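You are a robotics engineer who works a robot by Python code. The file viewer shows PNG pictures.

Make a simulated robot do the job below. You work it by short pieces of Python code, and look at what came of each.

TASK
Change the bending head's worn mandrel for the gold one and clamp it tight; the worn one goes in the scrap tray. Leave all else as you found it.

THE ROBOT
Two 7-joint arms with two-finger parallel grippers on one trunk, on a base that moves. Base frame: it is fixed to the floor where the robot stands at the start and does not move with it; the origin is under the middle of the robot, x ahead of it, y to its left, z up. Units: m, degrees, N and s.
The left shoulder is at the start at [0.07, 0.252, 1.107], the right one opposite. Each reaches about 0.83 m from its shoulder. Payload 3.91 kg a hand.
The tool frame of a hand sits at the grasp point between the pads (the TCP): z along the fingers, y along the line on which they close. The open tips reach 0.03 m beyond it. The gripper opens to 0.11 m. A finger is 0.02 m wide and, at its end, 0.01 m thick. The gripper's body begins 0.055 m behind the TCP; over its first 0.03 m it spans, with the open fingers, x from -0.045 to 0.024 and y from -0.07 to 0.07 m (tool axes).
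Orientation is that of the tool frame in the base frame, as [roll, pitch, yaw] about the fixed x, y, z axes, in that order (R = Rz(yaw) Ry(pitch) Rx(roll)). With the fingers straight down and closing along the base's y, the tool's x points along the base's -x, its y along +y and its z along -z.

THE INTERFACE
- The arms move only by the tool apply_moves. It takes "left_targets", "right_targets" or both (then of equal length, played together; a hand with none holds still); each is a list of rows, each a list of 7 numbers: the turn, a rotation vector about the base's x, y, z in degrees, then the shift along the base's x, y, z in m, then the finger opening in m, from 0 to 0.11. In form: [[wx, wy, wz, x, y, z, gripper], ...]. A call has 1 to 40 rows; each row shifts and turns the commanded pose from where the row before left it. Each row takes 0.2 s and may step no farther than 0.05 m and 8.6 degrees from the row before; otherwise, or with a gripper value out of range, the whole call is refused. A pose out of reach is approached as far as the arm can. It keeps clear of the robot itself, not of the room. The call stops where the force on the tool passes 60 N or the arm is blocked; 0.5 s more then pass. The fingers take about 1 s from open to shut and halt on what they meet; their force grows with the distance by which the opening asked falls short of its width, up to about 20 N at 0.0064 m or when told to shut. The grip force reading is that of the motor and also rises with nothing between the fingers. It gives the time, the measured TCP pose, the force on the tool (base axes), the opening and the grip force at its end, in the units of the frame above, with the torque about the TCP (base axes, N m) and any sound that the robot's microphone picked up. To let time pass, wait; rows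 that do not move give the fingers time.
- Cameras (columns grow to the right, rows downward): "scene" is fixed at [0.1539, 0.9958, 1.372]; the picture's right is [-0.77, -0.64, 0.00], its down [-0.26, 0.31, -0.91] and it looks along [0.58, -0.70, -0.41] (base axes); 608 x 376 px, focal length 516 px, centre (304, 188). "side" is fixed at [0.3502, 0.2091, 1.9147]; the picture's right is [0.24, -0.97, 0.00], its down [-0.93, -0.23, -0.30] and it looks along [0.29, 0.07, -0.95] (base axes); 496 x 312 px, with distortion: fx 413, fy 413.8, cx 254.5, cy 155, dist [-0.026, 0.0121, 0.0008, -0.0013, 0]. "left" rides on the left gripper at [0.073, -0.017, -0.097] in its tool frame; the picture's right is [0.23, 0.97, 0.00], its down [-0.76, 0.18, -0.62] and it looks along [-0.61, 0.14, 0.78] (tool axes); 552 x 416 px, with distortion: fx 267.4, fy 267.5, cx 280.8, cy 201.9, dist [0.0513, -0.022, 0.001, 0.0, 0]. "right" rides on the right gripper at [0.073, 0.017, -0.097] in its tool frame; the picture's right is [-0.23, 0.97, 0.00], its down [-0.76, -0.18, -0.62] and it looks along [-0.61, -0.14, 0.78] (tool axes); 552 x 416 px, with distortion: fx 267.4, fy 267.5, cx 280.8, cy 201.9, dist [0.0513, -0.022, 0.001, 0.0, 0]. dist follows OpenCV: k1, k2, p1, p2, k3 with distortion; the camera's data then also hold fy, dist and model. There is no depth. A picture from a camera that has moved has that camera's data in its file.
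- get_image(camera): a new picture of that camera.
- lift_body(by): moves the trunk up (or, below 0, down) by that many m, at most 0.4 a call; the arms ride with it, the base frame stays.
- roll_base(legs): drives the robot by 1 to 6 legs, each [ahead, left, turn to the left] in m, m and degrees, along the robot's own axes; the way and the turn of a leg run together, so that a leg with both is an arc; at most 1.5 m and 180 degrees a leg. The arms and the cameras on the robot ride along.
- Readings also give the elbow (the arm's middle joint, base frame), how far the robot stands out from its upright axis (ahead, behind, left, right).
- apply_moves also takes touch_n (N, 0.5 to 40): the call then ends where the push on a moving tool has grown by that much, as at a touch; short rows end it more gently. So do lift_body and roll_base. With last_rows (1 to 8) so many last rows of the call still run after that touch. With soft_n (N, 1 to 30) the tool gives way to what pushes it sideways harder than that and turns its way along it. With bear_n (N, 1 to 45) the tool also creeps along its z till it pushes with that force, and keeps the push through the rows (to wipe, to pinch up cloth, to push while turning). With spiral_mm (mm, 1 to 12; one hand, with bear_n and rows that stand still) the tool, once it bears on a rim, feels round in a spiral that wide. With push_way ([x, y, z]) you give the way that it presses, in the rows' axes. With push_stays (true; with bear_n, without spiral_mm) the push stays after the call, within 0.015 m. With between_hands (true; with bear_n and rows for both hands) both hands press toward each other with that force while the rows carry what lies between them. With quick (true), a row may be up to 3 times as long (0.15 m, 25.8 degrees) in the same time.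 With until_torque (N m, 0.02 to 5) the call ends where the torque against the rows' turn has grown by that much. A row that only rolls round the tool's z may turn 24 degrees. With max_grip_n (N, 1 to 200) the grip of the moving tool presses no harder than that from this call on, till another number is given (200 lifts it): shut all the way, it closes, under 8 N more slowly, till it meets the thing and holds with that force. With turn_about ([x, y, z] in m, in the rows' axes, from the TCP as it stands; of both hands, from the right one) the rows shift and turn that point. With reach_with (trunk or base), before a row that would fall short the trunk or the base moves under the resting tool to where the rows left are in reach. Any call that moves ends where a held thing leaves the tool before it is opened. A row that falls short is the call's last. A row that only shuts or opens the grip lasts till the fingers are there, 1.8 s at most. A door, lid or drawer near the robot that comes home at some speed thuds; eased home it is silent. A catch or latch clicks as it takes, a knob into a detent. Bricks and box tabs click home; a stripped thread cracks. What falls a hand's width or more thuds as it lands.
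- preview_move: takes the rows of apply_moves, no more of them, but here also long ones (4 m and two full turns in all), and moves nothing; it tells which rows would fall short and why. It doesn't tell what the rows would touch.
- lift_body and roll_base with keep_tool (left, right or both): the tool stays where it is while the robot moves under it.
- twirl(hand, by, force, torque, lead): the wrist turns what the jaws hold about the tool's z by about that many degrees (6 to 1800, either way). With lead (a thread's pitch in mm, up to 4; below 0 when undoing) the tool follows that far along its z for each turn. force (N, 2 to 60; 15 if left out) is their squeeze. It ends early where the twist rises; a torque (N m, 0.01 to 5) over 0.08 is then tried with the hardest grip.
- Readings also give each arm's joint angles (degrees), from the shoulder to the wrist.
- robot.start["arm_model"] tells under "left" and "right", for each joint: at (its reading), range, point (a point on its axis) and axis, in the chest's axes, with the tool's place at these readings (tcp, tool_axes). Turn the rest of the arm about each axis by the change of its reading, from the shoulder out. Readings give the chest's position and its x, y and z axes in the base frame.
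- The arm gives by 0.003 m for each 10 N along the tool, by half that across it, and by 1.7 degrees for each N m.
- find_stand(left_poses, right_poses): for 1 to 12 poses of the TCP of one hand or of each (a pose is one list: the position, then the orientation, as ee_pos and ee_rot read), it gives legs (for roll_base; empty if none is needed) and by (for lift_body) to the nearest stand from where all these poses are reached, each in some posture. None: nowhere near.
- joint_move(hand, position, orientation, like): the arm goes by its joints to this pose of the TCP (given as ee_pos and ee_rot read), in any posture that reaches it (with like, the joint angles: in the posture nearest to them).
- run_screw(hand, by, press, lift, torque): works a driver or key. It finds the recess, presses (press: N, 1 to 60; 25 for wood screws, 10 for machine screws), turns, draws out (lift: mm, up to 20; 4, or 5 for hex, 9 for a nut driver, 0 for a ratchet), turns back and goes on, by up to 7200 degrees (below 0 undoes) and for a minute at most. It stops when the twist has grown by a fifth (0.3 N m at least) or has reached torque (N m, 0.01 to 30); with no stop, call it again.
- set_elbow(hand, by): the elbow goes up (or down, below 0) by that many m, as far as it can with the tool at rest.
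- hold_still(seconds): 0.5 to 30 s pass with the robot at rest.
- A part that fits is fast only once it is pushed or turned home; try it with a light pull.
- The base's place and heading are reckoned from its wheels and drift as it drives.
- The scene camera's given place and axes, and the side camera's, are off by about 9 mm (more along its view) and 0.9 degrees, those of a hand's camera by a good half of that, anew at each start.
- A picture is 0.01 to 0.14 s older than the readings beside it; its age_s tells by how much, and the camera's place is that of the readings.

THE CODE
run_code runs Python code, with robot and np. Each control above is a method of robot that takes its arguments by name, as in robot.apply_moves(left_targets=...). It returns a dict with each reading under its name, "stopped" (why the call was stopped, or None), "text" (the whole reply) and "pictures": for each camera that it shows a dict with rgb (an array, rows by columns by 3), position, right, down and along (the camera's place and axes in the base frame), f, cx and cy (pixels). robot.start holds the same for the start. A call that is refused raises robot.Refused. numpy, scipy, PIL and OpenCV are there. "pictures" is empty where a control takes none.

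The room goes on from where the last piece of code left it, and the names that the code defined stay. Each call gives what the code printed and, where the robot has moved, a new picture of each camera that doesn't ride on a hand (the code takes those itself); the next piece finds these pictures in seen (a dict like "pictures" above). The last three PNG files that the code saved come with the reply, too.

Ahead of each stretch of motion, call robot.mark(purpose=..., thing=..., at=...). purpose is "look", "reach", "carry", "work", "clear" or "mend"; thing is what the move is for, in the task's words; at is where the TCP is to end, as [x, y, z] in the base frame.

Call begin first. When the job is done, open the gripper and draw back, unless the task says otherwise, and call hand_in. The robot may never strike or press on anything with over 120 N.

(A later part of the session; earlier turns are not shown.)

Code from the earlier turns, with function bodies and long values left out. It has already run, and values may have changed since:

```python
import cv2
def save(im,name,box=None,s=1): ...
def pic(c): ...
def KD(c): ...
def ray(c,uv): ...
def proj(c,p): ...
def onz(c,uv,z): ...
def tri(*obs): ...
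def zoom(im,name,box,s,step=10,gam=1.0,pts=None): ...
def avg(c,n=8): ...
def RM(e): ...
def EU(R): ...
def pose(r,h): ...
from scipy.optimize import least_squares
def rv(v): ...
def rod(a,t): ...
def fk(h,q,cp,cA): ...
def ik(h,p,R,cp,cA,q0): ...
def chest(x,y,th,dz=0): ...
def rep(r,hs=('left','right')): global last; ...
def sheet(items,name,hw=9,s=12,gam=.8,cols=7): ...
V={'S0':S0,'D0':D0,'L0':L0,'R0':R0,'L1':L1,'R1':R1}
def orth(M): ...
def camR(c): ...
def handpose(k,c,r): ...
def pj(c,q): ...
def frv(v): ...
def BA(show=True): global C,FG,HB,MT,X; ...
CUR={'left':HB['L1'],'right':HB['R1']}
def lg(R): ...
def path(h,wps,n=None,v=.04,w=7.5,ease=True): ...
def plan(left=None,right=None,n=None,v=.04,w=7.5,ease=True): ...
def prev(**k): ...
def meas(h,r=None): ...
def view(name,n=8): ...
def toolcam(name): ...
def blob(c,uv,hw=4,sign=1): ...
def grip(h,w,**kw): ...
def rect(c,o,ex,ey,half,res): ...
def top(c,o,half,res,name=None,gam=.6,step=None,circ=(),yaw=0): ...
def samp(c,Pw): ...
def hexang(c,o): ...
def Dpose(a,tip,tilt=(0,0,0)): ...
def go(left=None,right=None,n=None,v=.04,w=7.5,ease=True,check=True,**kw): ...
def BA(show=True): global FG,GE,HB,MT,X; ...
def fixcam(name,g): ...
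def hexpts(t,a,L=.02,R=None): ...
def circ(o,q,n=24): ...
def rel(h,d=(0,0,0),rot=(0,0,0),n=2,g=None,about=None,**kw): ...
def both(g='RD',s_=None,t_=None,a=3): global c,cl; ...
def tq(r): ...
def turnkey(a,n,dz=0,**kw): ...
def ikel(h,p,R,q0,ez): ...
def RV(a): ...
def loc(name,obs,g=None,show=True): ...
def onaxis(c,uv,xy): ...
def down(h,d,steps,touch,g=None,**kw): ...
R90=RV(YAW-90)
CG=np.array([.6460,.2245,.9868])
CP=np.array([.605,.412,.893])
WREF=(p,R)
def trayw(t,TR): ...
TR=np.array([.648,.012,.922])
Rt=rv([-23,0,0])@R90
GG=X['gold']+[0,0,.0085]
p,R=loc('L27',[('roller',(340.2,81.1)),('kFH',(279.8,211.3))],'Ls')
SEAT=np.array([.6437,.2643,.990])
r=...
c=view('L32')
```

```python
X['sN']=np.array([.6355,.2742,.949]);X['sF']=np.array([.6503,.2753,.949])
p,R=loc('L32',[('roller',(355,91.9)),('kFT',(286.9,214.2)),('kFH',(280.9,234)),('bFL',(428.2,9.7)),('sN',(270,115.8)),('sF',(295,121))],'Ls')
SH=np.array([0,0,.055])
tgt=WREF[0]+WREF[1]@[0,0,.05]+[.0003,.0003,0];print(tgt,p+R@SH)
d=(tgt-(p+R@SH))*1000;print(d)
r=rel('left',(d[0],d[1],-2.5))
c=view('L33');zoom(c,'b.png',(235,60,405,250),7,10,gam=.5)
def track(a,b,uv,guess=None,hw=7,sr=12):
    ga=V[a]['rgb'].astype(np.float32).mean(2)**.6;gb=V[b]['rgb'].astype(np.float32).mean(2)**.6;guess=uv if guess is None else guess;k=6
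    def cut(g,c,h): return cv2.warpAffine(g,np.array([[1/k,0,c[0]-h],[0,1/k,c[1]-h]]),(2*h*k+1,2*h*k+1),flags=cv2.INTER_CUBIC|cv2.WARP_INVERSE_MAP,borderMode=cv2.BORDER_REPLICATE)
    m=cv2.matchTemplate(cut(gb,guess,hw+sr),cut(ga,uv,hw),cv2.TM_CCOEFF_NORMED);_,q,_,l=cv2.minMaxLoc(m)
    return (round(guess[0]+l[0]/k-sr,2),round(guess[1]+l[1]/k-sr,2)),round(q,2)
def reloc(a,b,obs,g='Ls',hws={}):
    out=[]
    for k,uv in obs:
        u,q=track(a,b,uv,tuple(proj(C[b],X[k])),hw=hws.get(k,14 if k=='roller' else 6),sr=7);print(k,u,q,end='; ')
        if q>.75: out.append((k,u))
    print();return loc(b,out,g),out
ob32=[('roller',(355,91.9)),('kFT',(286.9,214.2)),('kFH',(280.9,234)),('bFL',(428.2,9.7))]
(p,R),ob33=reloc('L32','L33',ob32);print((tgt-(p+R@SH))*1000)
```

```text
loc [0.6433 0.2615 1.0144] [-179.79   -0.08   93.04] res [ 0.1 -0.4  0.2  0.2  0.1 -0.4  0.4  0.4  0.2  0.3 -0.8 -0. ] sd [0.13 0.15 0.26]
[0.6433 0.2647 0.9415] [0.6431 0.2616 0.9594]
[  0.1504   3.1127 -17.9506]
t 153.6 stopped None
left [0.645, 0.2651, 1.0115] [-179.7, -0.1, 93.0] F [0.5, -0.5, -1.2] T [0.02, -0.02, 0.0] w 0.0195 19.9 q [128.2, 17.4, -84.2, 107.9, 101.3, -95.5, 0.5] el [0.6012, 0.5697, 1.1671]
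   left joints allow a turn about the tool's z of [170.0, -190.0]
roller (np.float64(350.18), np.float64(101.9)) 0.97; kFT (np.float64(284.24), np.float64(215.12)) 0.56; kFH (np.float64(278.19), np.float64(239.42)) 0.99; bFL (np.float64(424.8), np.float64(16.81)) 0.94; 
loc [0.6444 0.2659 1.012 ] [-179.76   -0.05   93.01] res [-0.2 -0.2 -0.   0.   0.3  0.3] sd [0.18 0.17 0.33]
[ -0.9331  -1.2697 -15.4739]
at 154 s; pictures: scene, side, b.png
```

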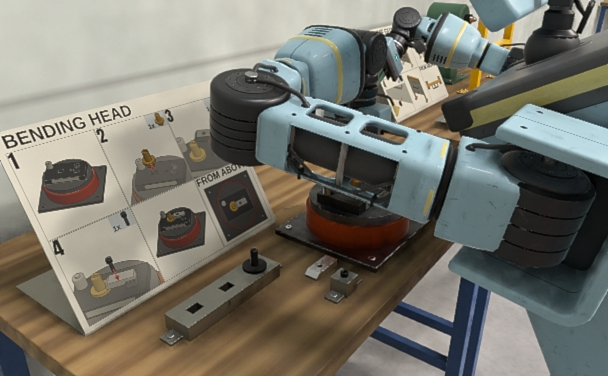

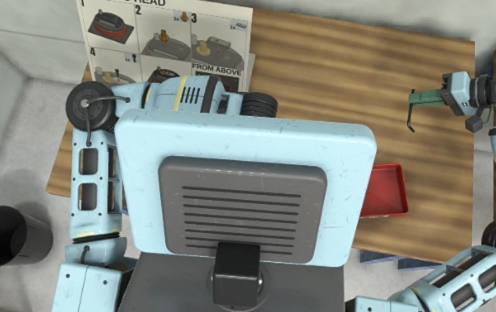

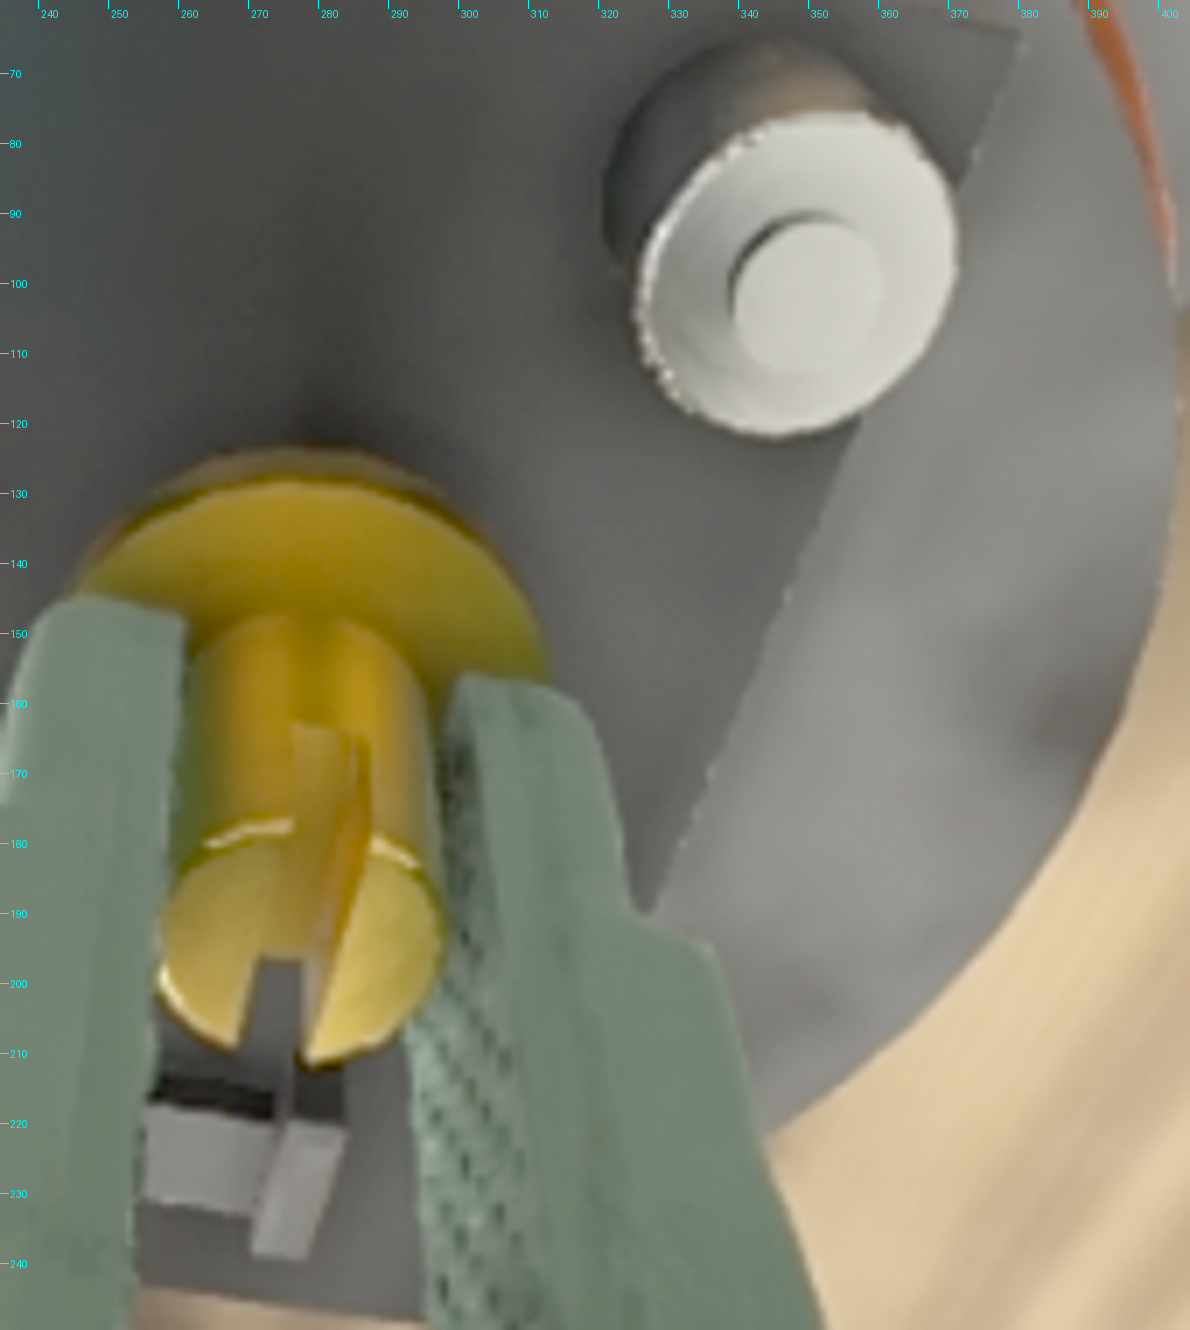

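```python
r=down('left',(-.0007,-.0013),[1,1,1,1,1,1,1.5,2.5,3,3,2,1.5,1.5,1.2,1.2,1.2],6)
c=view('L34');zoom(c,'b.png',(225,70,405,275),6,10,gam=.5)
(p,R),ob34=reloc('L33','L34',ob33);print((tgt-(p+R@SH))*1000)
```

```text
t 157.4 stopped stopped in row 16 (left hand): the force on the tool changed by as much as was asked; the commanded pose now lies on the row's line, as far along as the tool got
left [0.6441, 0.2639, 0.9884] [-179.8, 0.2, 93.0] F [-0.1, -4.3, 0.3] T [-0.1, 0.0, 0.01] w 0.0195 20.1 q [125.8, 17.7, -85.6, 109.1, 98.6, -93.6, 0.9] el [0.604, 0.5704, 1.1526]
   left joints allow a turn about the tool's z of [170.0, -170.0]
   stopped in row 16 (left hand) the force on the tool changed by as much as was asked; the commanded pose now lies on the row's line, as far along as the tool got
roller (np.float64(362.98), np.float64(117.03)) 0.91; kFH (np.float64(279.77), np.float64(261.04)) 0.92; bFL (np.float64(443.49), np.float64(16.08)) 0.83; 
loc [0.6443 0.2646 0.9893] [-179.65    0.37   92.87] res [ 0.4 -0.1 -0.4  0.  -0.2  0.2] sd [0.15 0.14 0.27]
[-0.7346  0.4476  7.1839]
at 157 s; pictures: scene, side, b.png
```

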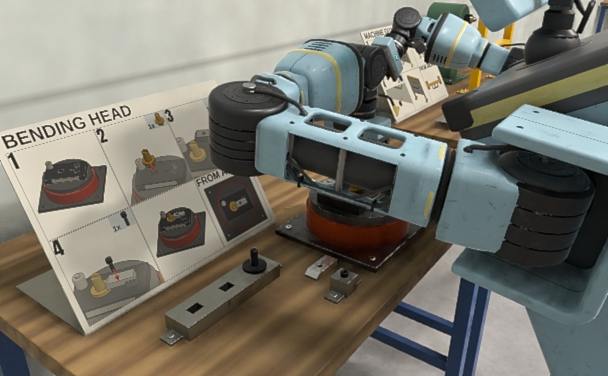

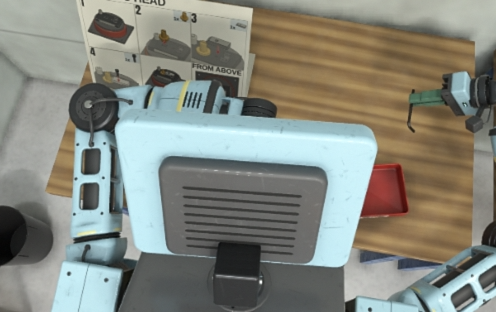

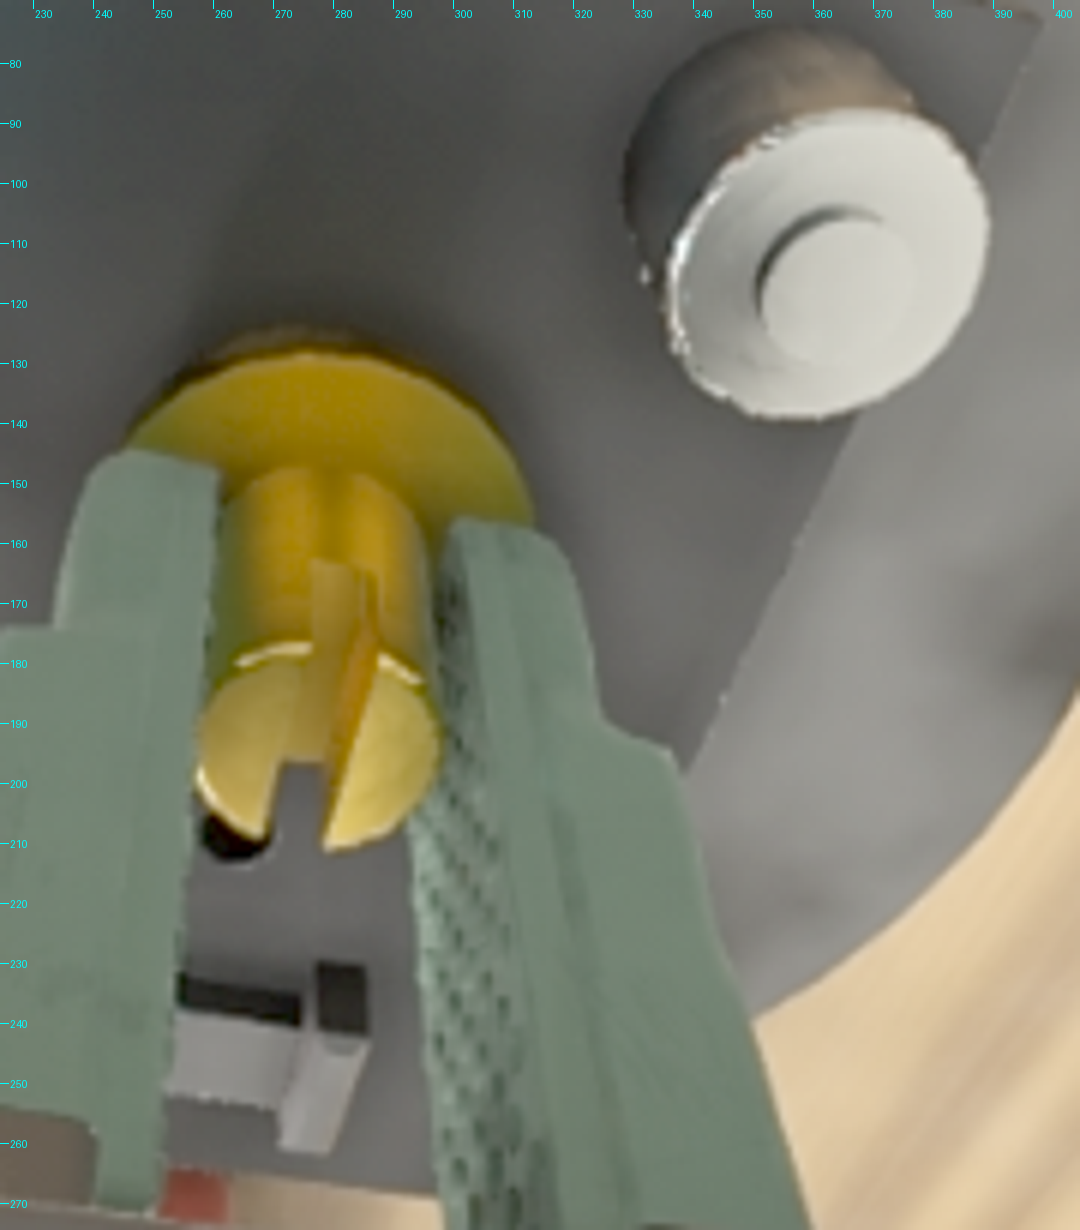

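```python
robot.mark(purpose='clear',thing='gold mandrel',at=list(SEAT+[0,0,.05]))
r=grip('left',.034);CUR['left']=(meas('left')[0],R90)
robot.mark(purpose='reach',thing='clamp',at=list(CP))
CP2=np.array([.605,.4125,.8915])
r=go(left=[(SEAT+[0,.001,.036],None,.038),([.632,.30,1.042],None,None),([.612,.385,1.015],None,None),(CP2+[0,0,.06],None,None),(CP2+[0,0,.022],None,None)])
c=view('L35');zoom(c,'b.png',(205,80,345,230),8,10,gam=.9);save(c,'a.png',None,2)
```

```text
t 158.8 stopped None
left [0.6441, 0.2638, 0.9883] [-179.8, 0.2, 93.0] F [0.1, 0.2, 0.1] T [-0.02, 0.0, -0.01] w 0.0344 0.1 q [125.8, 17.6, -85.6, 109.0, 98.6, -93.7, 1.0] el [0.605, 0.5698, 1.1515]
   left_mean force [0.11, -0.57, 0.3]
   right_mean force [-0.15, -0.12, 0.21]
   left joints allow a turn about the tool's z of [170.0, -170.0]
t 161.0 stopped None
left [0.605, 0.4109, 0.9135] [-179.9, -0.1, 93.0] F [0.2, 0.1, -0.2] T [0.01, 0.03, 0.01] w 0.0381 0.0 q [116.3, 45.6, -88.9, 129.9, 88.2, -90.6, -6.6] el [0.5274, 0.7079, 1.1003]
   left joints allow a turn about the tool's z of [160.0, -180.0]
  off [-0.6 -0.4 -0.3] [ 0.14  0.13 -0.03]
at 161 s; pictures: scene, side, b.png, a.png
```

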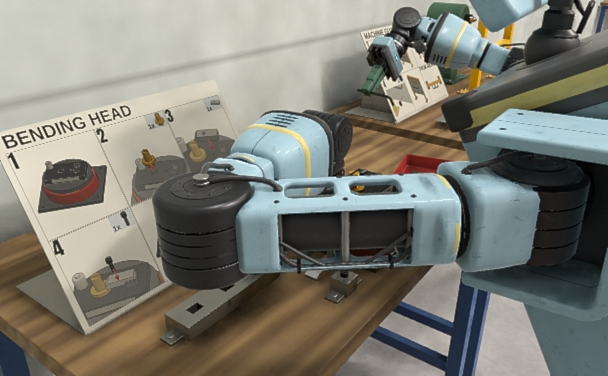

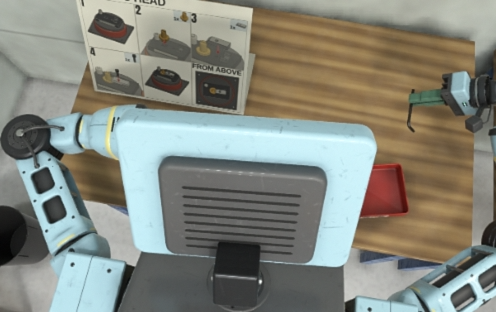

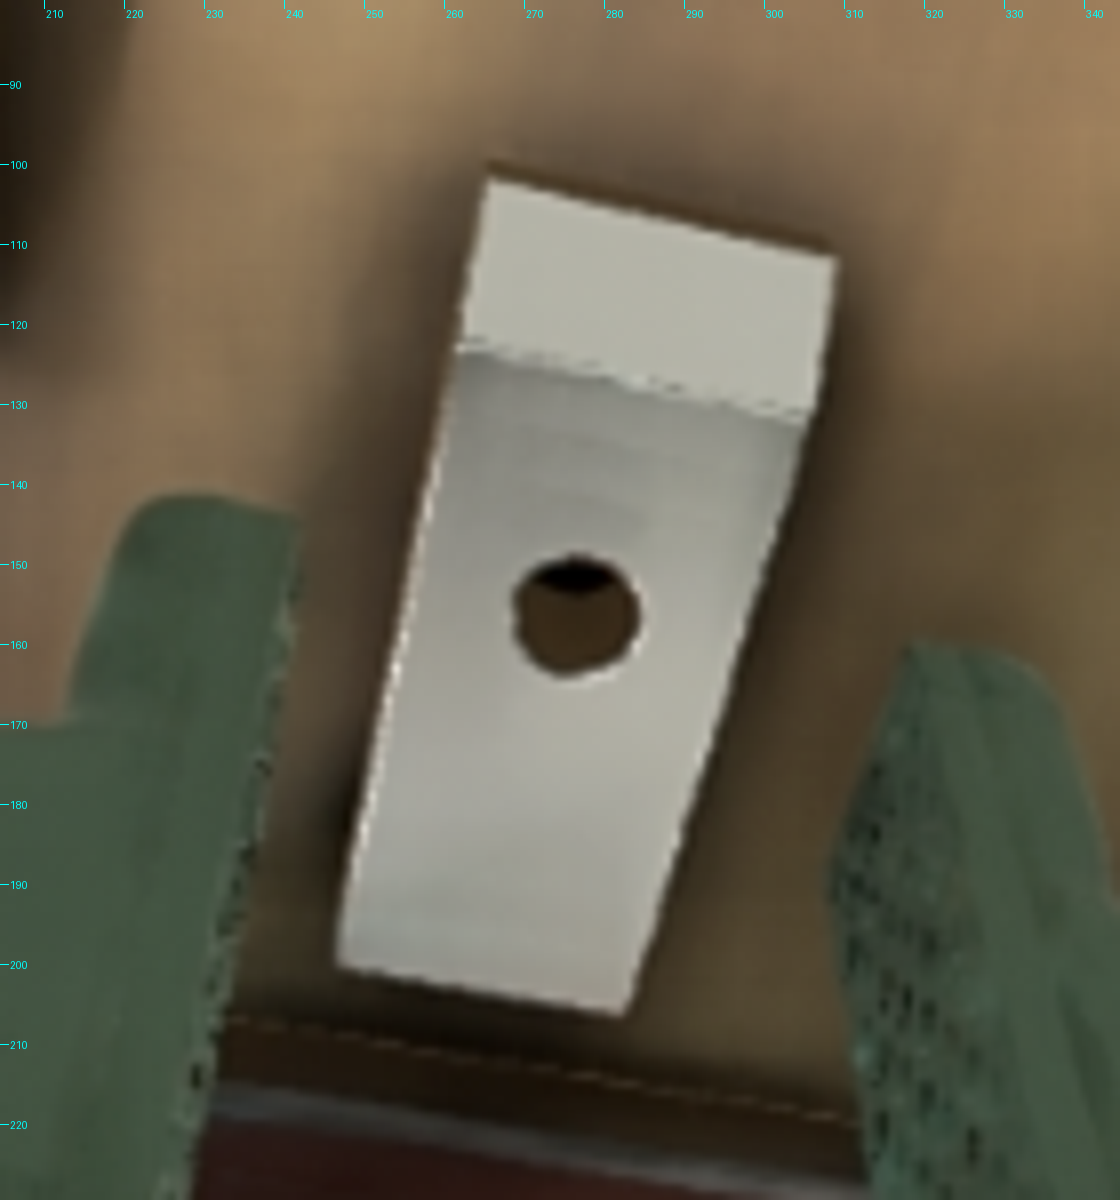

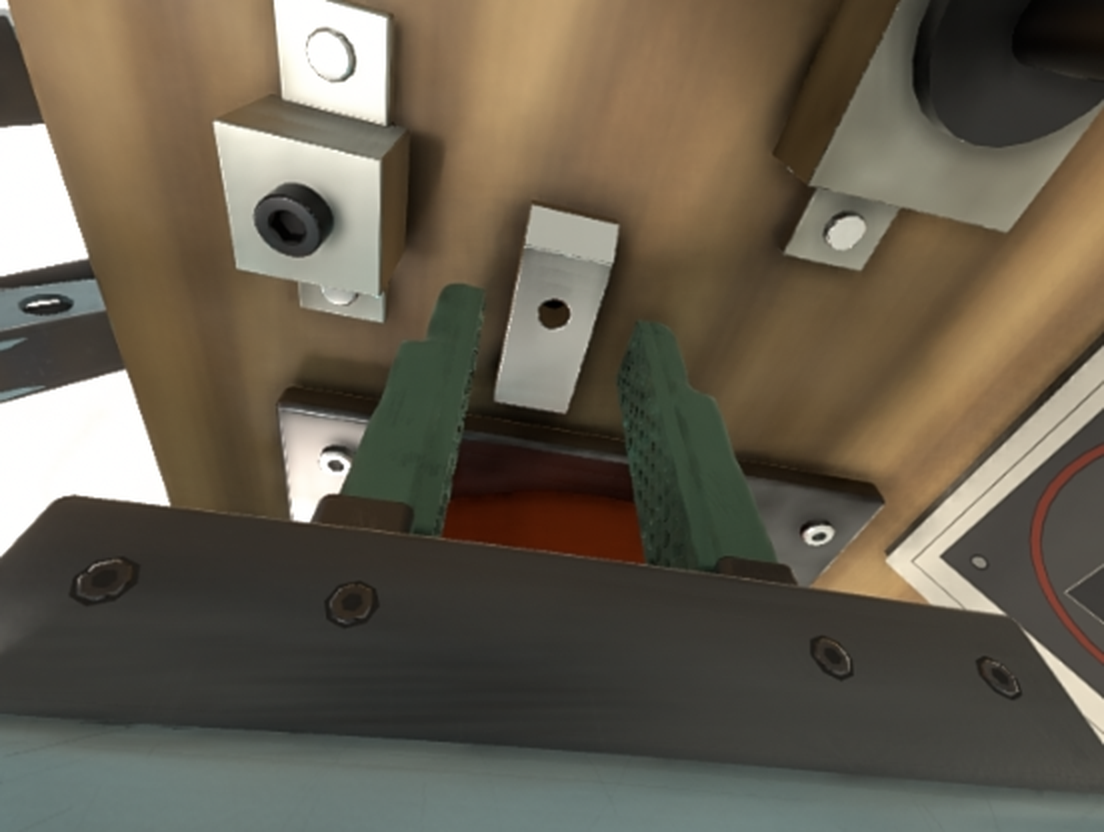

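```python
r=go(left=[(CP2,None,.034)],v=.012)
r=grip('left',0)
view('L36')
robot.mark(purpose='carry',thing='clamp',at=list(CG))
CG2=np.array([.6462,.2215,.9868])
r=go(left=[(CP2+[0,0,.06],None,None),([.612,.385,1.02],None,None),([.635,.27,1.047],None,None),(CG2+[0,0,.042],None,None),(CG2+[0,0,.010],None,None)],v=.035)
c=view('L37');zoom(c,'b.png',(195,0,425,240),5,10,gam=.6,pts=proj(c,[X[k] for k in('worn','roller','kFH')]))
zoom(V['L23'],'a.png',(195,0,425,240),5,10,gam=.6)
```

```text
t 162.2 stopped None
left [0.6045, 0.4116, 0.891] [-179.9, -0.1, 93.0] F [-0.6, -0.2, 0.1] T [0.01, 0.0, 0.03] w 0.0346 0.0 q [113.8, 45.8, -90.5, 129.9, 84.7, -89.2, -6.8] el [0.5234, 0.709, 1.0856]
   left joints allow a turn about the tool's z of [160.0, -180.0]
  off [-0.8  0.4 -0.3] [ 0.11  0.11 -0.01]
t 162.8 stopped None
left [0.6046, 0.4116, 0.891] [-179.9, 0.0, 93.0] F [-0.3, 0.1, 0.6] T [-0.03, -0.04, 0.0] w 0.0236 19.7 q [113.8, 45.8, -90.5, 129.9, 84.7, -89.2, -6.8] el [0.5234, 0.709, 1.0856]
   left_mean force [-0.15, 0.02, 0.04]
   right_mean force [0.09, 0.06, 0.08]
   left joints allow a turn about the tool's z of [160.0, -180.0]
t 165.6 stopped None
left [0.6458, 0.2212, 0.9981] [-179.9, -0.1, 93.0] F [0.1, -0.1, -0.9] T [0.01, 0.01, -0.01] w 0.0236 20.2 q [127.0, 10.2, -85.7, 102.7, 99.2, -93.9, 2.2] el [0.6139, 0.5274, 1.1618]
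   left joints allow a turn about the tool's z of [170.0, -190.0]
  off [-1.   0.5  1. ] [ 0.14  0.06 -0.04]
at 166 s; pictures: scene, side, b.png, a.png
```

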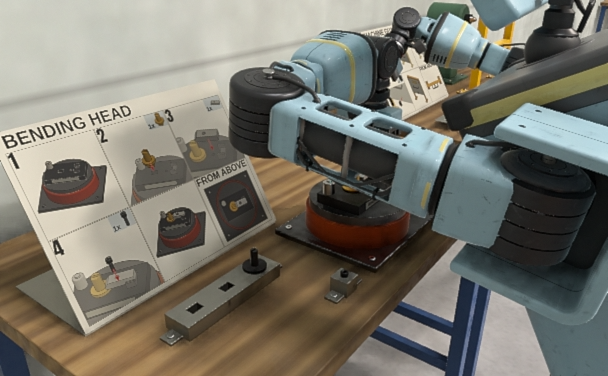

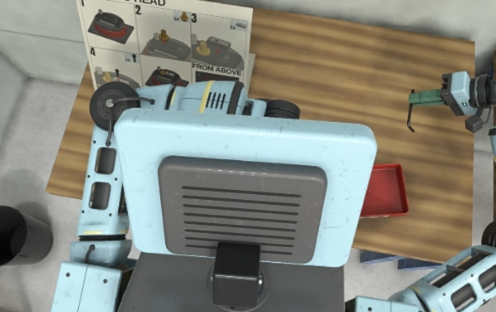

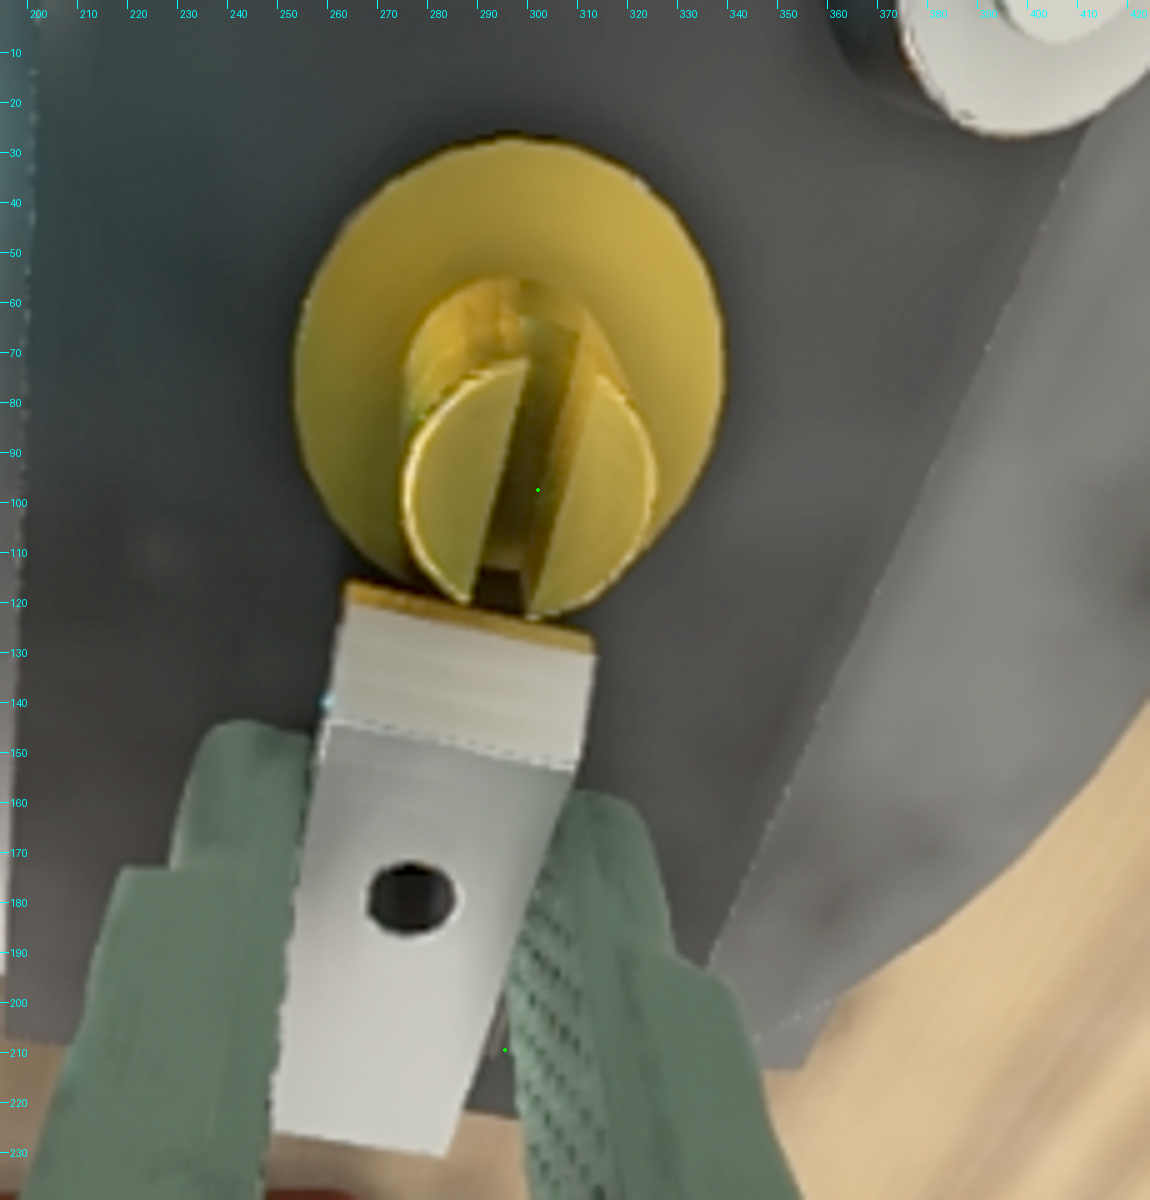

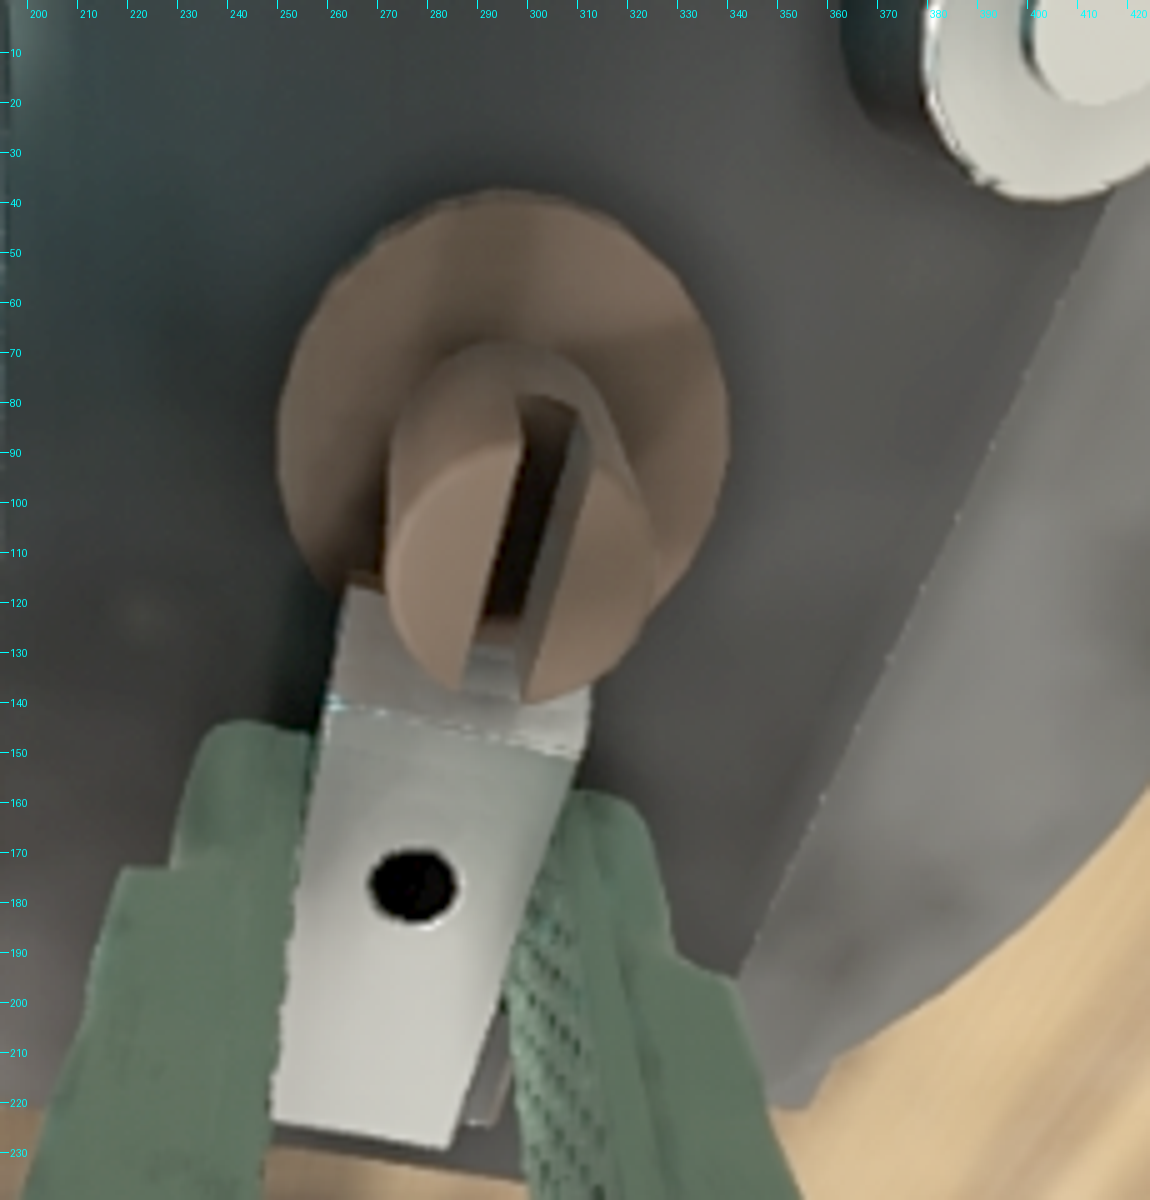

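```python
X['pNH']=onz(C['L32'],(199.6,229.4),.949);print(X['pNH'],onz(C['L27'],(207.3,208.2),.949))
def edgecirc(c,o,q,a0=0,a1=360,w=.002,sign=0):
    pts=[];t=np.linspace(-w,w,41)
    for a in np.radians(np.arange(a0,a1,6)):
        e=np.array([np.cos(a),np.sin(a),0]);Pw=np.array(o)+(q+t)[:,None]*e;uv=proj(c,Pw)
        if uv[:,1].min()<1.5: continue
        g=np.gradient(samp(c,Pw));g=np.abs(g) if not sign else np.clip(g*sign,0,None);g=np.clip(g-.5*g.max(),0,None)
        if g.sum()>0: pts.append(np.array(o)+(q+(g*t).sum()/g.sum())*e)
    pts=np.array(pts);s=least_squares(lambda x:(np.linalg.norm(pts[:,:2]-x[:2],axis=1)-x[2])*1e4,[o[0],o[1],q],loss='soft_l1')
    return s.x,len(pts),np.abs(s.fun).mean()/10
p23,R23=loc('L23',[('worn',(299,115.5)),('kFH',(293,224.8)),('roller',(415.3,5))],'Ls')
print('hole then',onz(C['L23'],(277.2,176.7),.9665))
p,R=loc('L37',[('worn',(300.4,98.3)),('kFH',(293.8,211.2)),('pNH',(195.5,207))],'Ls')
for v in('L23','L25','L33','L37'): print(v,edgecirc(C[v],X['roller']-[0,0,.002],.012,sign=-1))
tc=toolcam('L37');CH=onz(tc,(276.6,179.3),p23[2]-.9665-.0005);print(CH,p+R@CH)
print(onz(C['L37'],(300.4,98.3),.9825),edgecirc(C['L37'],[.6437,.2641,.9545],.02,-30,210,sign=-1),edgecirc(C['L23'],[.6437,.2641,.9545],.02,-30,210,sign=-1))
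```

```text
[0.6042 0.167  0.949 ] [0.6044 0.1676 0.949 ]
loc [0.6458 0.2265 0.9892] [-179.67   -0.16   93.23] res [-0.2  1.1  0.2 -0.9  0.  -0.4] sd [0.11 0.07 0.21]
hole then [0.6461 0.2257 0.9665]
loc [0.6461 0.2222 0.9967] [-179.82   -0.18   93.12] res [-0.1  0.2  0.5 -0.4 -0.4  0. ] sd [0.11 0.17 0.37]
L23 (array([0.6695, 0.3068, 0.0109]), 31, np.float64(0.04397412860154865))
L25 (array([0.6693, 0.3059, 0.0108]), 60, np.float64(0.0897270155712937))
L33 (array([0.6692, 0.306 , 0.0108]), 60, np.float64(0.12470857552808694))
L37 (array([0.6687, 0.3054, 0.0109]), 22, np.float64(0.046321793048366464))
[-0.0022  0.0003  0.0222] [0.6465 0.2201 0.9745]
[0.6437 0.2641 0.9825] (array([0.6436, 0.264 , 0.02  ]), 40, np.float64(0.07209640630250029)) (array([0.6434, 0.2646, 0.0205]), 40, np.float64(0.13480673816144245))
at 166 s; pictures: none, as the robot has not moved
```

```python
rows=[[0,0,0,-.0001,.0022,-.001,0]]*2+[[0,0,0,0,0,-.0015,0]]*8
r=robot.apply_moves(left_targets=rows,touch_n=3.5);rep(r,['left'])
c=view('L38');zoom(c,'b.png',(195,0,455,240),5,10,gam=.6,pts=proj(c,[X[k] for k in('worn','roller','kFH')]))
zoom(V['L23'],'a.png',(195,0,455,240),5,10,gam=.6)
```

```text
t 167.9 stopped stopped in row 9 (left hand): the force on the tool changed by as much as was asked; the commanded pose now lies on the row's line, as far along as the tool got
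left [0.6462, 0.2271, 0.987] [-179.9, 0.0, 93.0] F [-0.6, 0.7, 0.1] T [-0.01, -0.02, 0.01] w 0.0236 19.9 q [125.9, 11.0, -86.4, 103.7, 98.1, -93.2, 2.2] el [0.6122, 0.5312, 1.1576]
   left joints allow a turn about the tool's z of [170.0, -170.0]
   stopped in row 9 (left hand) the force on the tool changed by as much as was asked; the commanded pose now lies on the row's line, as far along as the tool got
at 168 s; pictures: scene, side, b.png, a.png
```

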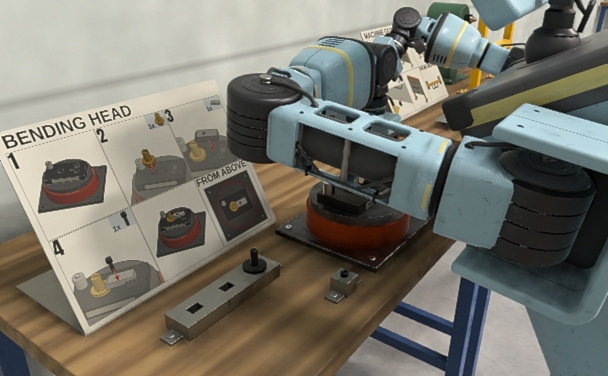

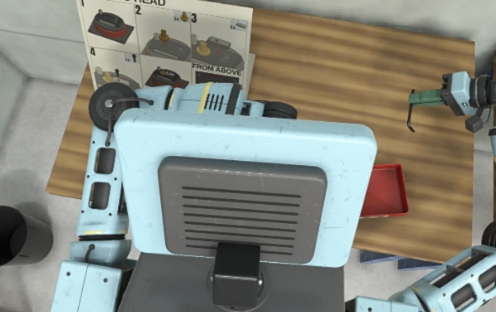

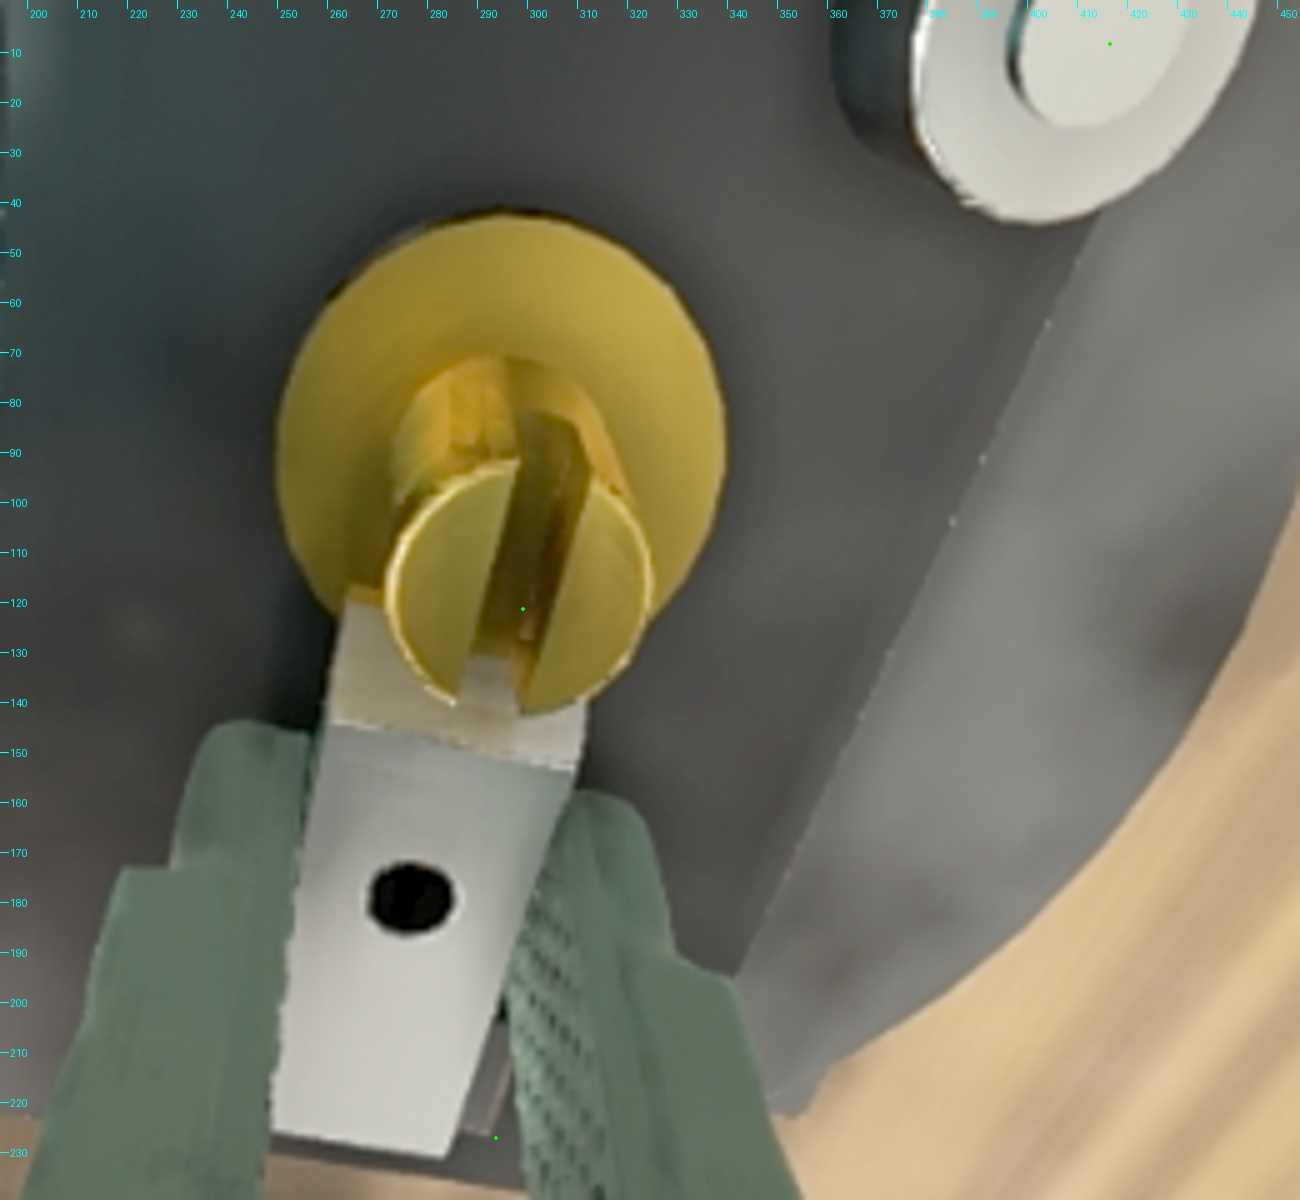

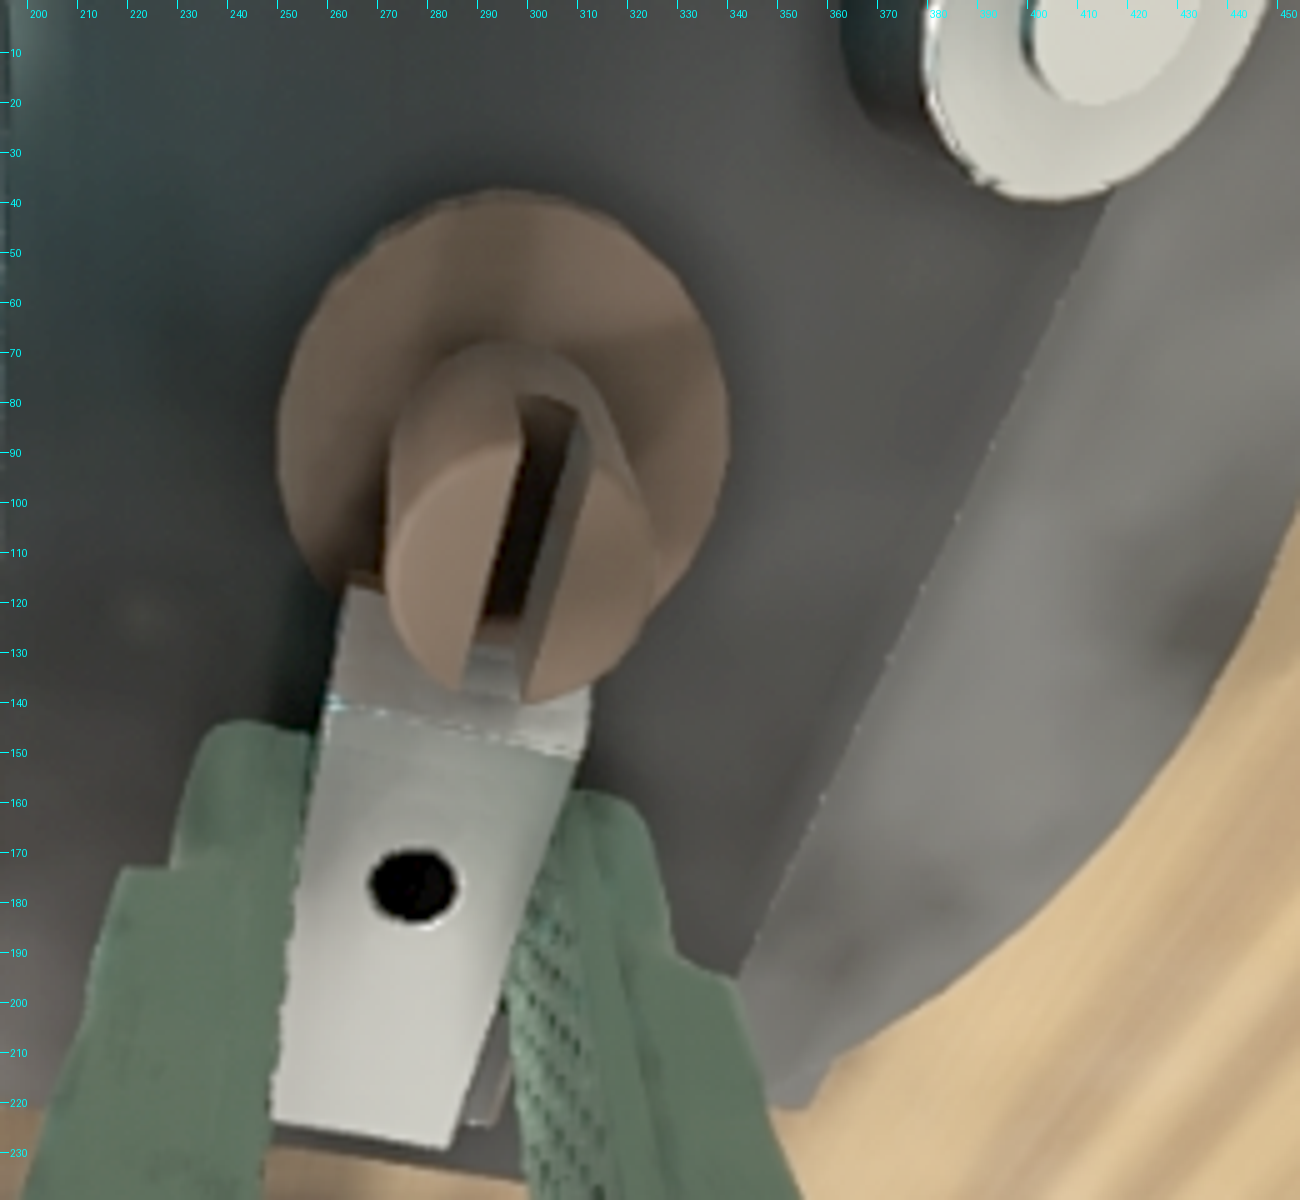

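```python
robot.mark(purpose='clear',thing='clamp',at=list(CG+[0,0,.05]))
r=grip('left',.036);CUR['left']=(meas('left')[0],R90);view('L39')
HO=X['holder'].copy();HG=HO+[0,0,.0315]
robot.mark(purpose='reach',thing='clamp screw',at=list(HG))
p=CUR['left'][0]
r=go(left=[(p+[0,0,.035],None,None),([.62,.28,1.04],None,None),([.56,.40,1.015],None,.028),(HG+[0,0,.06],None,None),(HG+[0,0,.02],None,.025)])
c=view('L40');tc=toolcam('L40')
zoom(c,'a.png',(215,90,345,215),9,10,gam=.7,pts=proj(c,[X[k] for k in('hNR','hNL','hFR','hFL')]+[HO+[0,0,.008]]))
zoom(V['L39'],'b.png',(195,0,455,240),4,10,gam=.6)
```

```text
t 168.6 stopped None
left [0.6463, 0.2271, 0.9869] [-179.9, 0.0, 93.0] F [0.5, 0.5, -0.4] T [-0.01, 0.0, -0.01] w 0.0361 0.0 q [125.9, 11.0, -86.4, 103.7, 98.1, -93.2, 2.2] el [0.6122, 0.5312, 1.1576]
   left_mean force [-0.1, -0.21, 0.06]
   right_mean force [-0.05, -0.4, -0.16]
   left joints allow a turn about the tool's z of [170.0, -170.0]
t 171.2 stopped None
left [0.5449, 0.4287, 0.9389] [179.9, 0.0, 93.0] F [0.0, -0.6, -0.1] T [-0.01, 0.0, -0.02] w 0.0251 0.0 q [117.0, 51.6, -84.5, 142.6, 92.5, -93.3, 0.0] el [0.4959, 0.7309, 1.1083]
   left joints allow a turn about the tool's z of [170.0, -170.0]
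  off [-0.2 -0.1  0.2] [ 0.04 -0.11 -0.11]
at 171 s; pictures: scene, side, a.png, b.png
```

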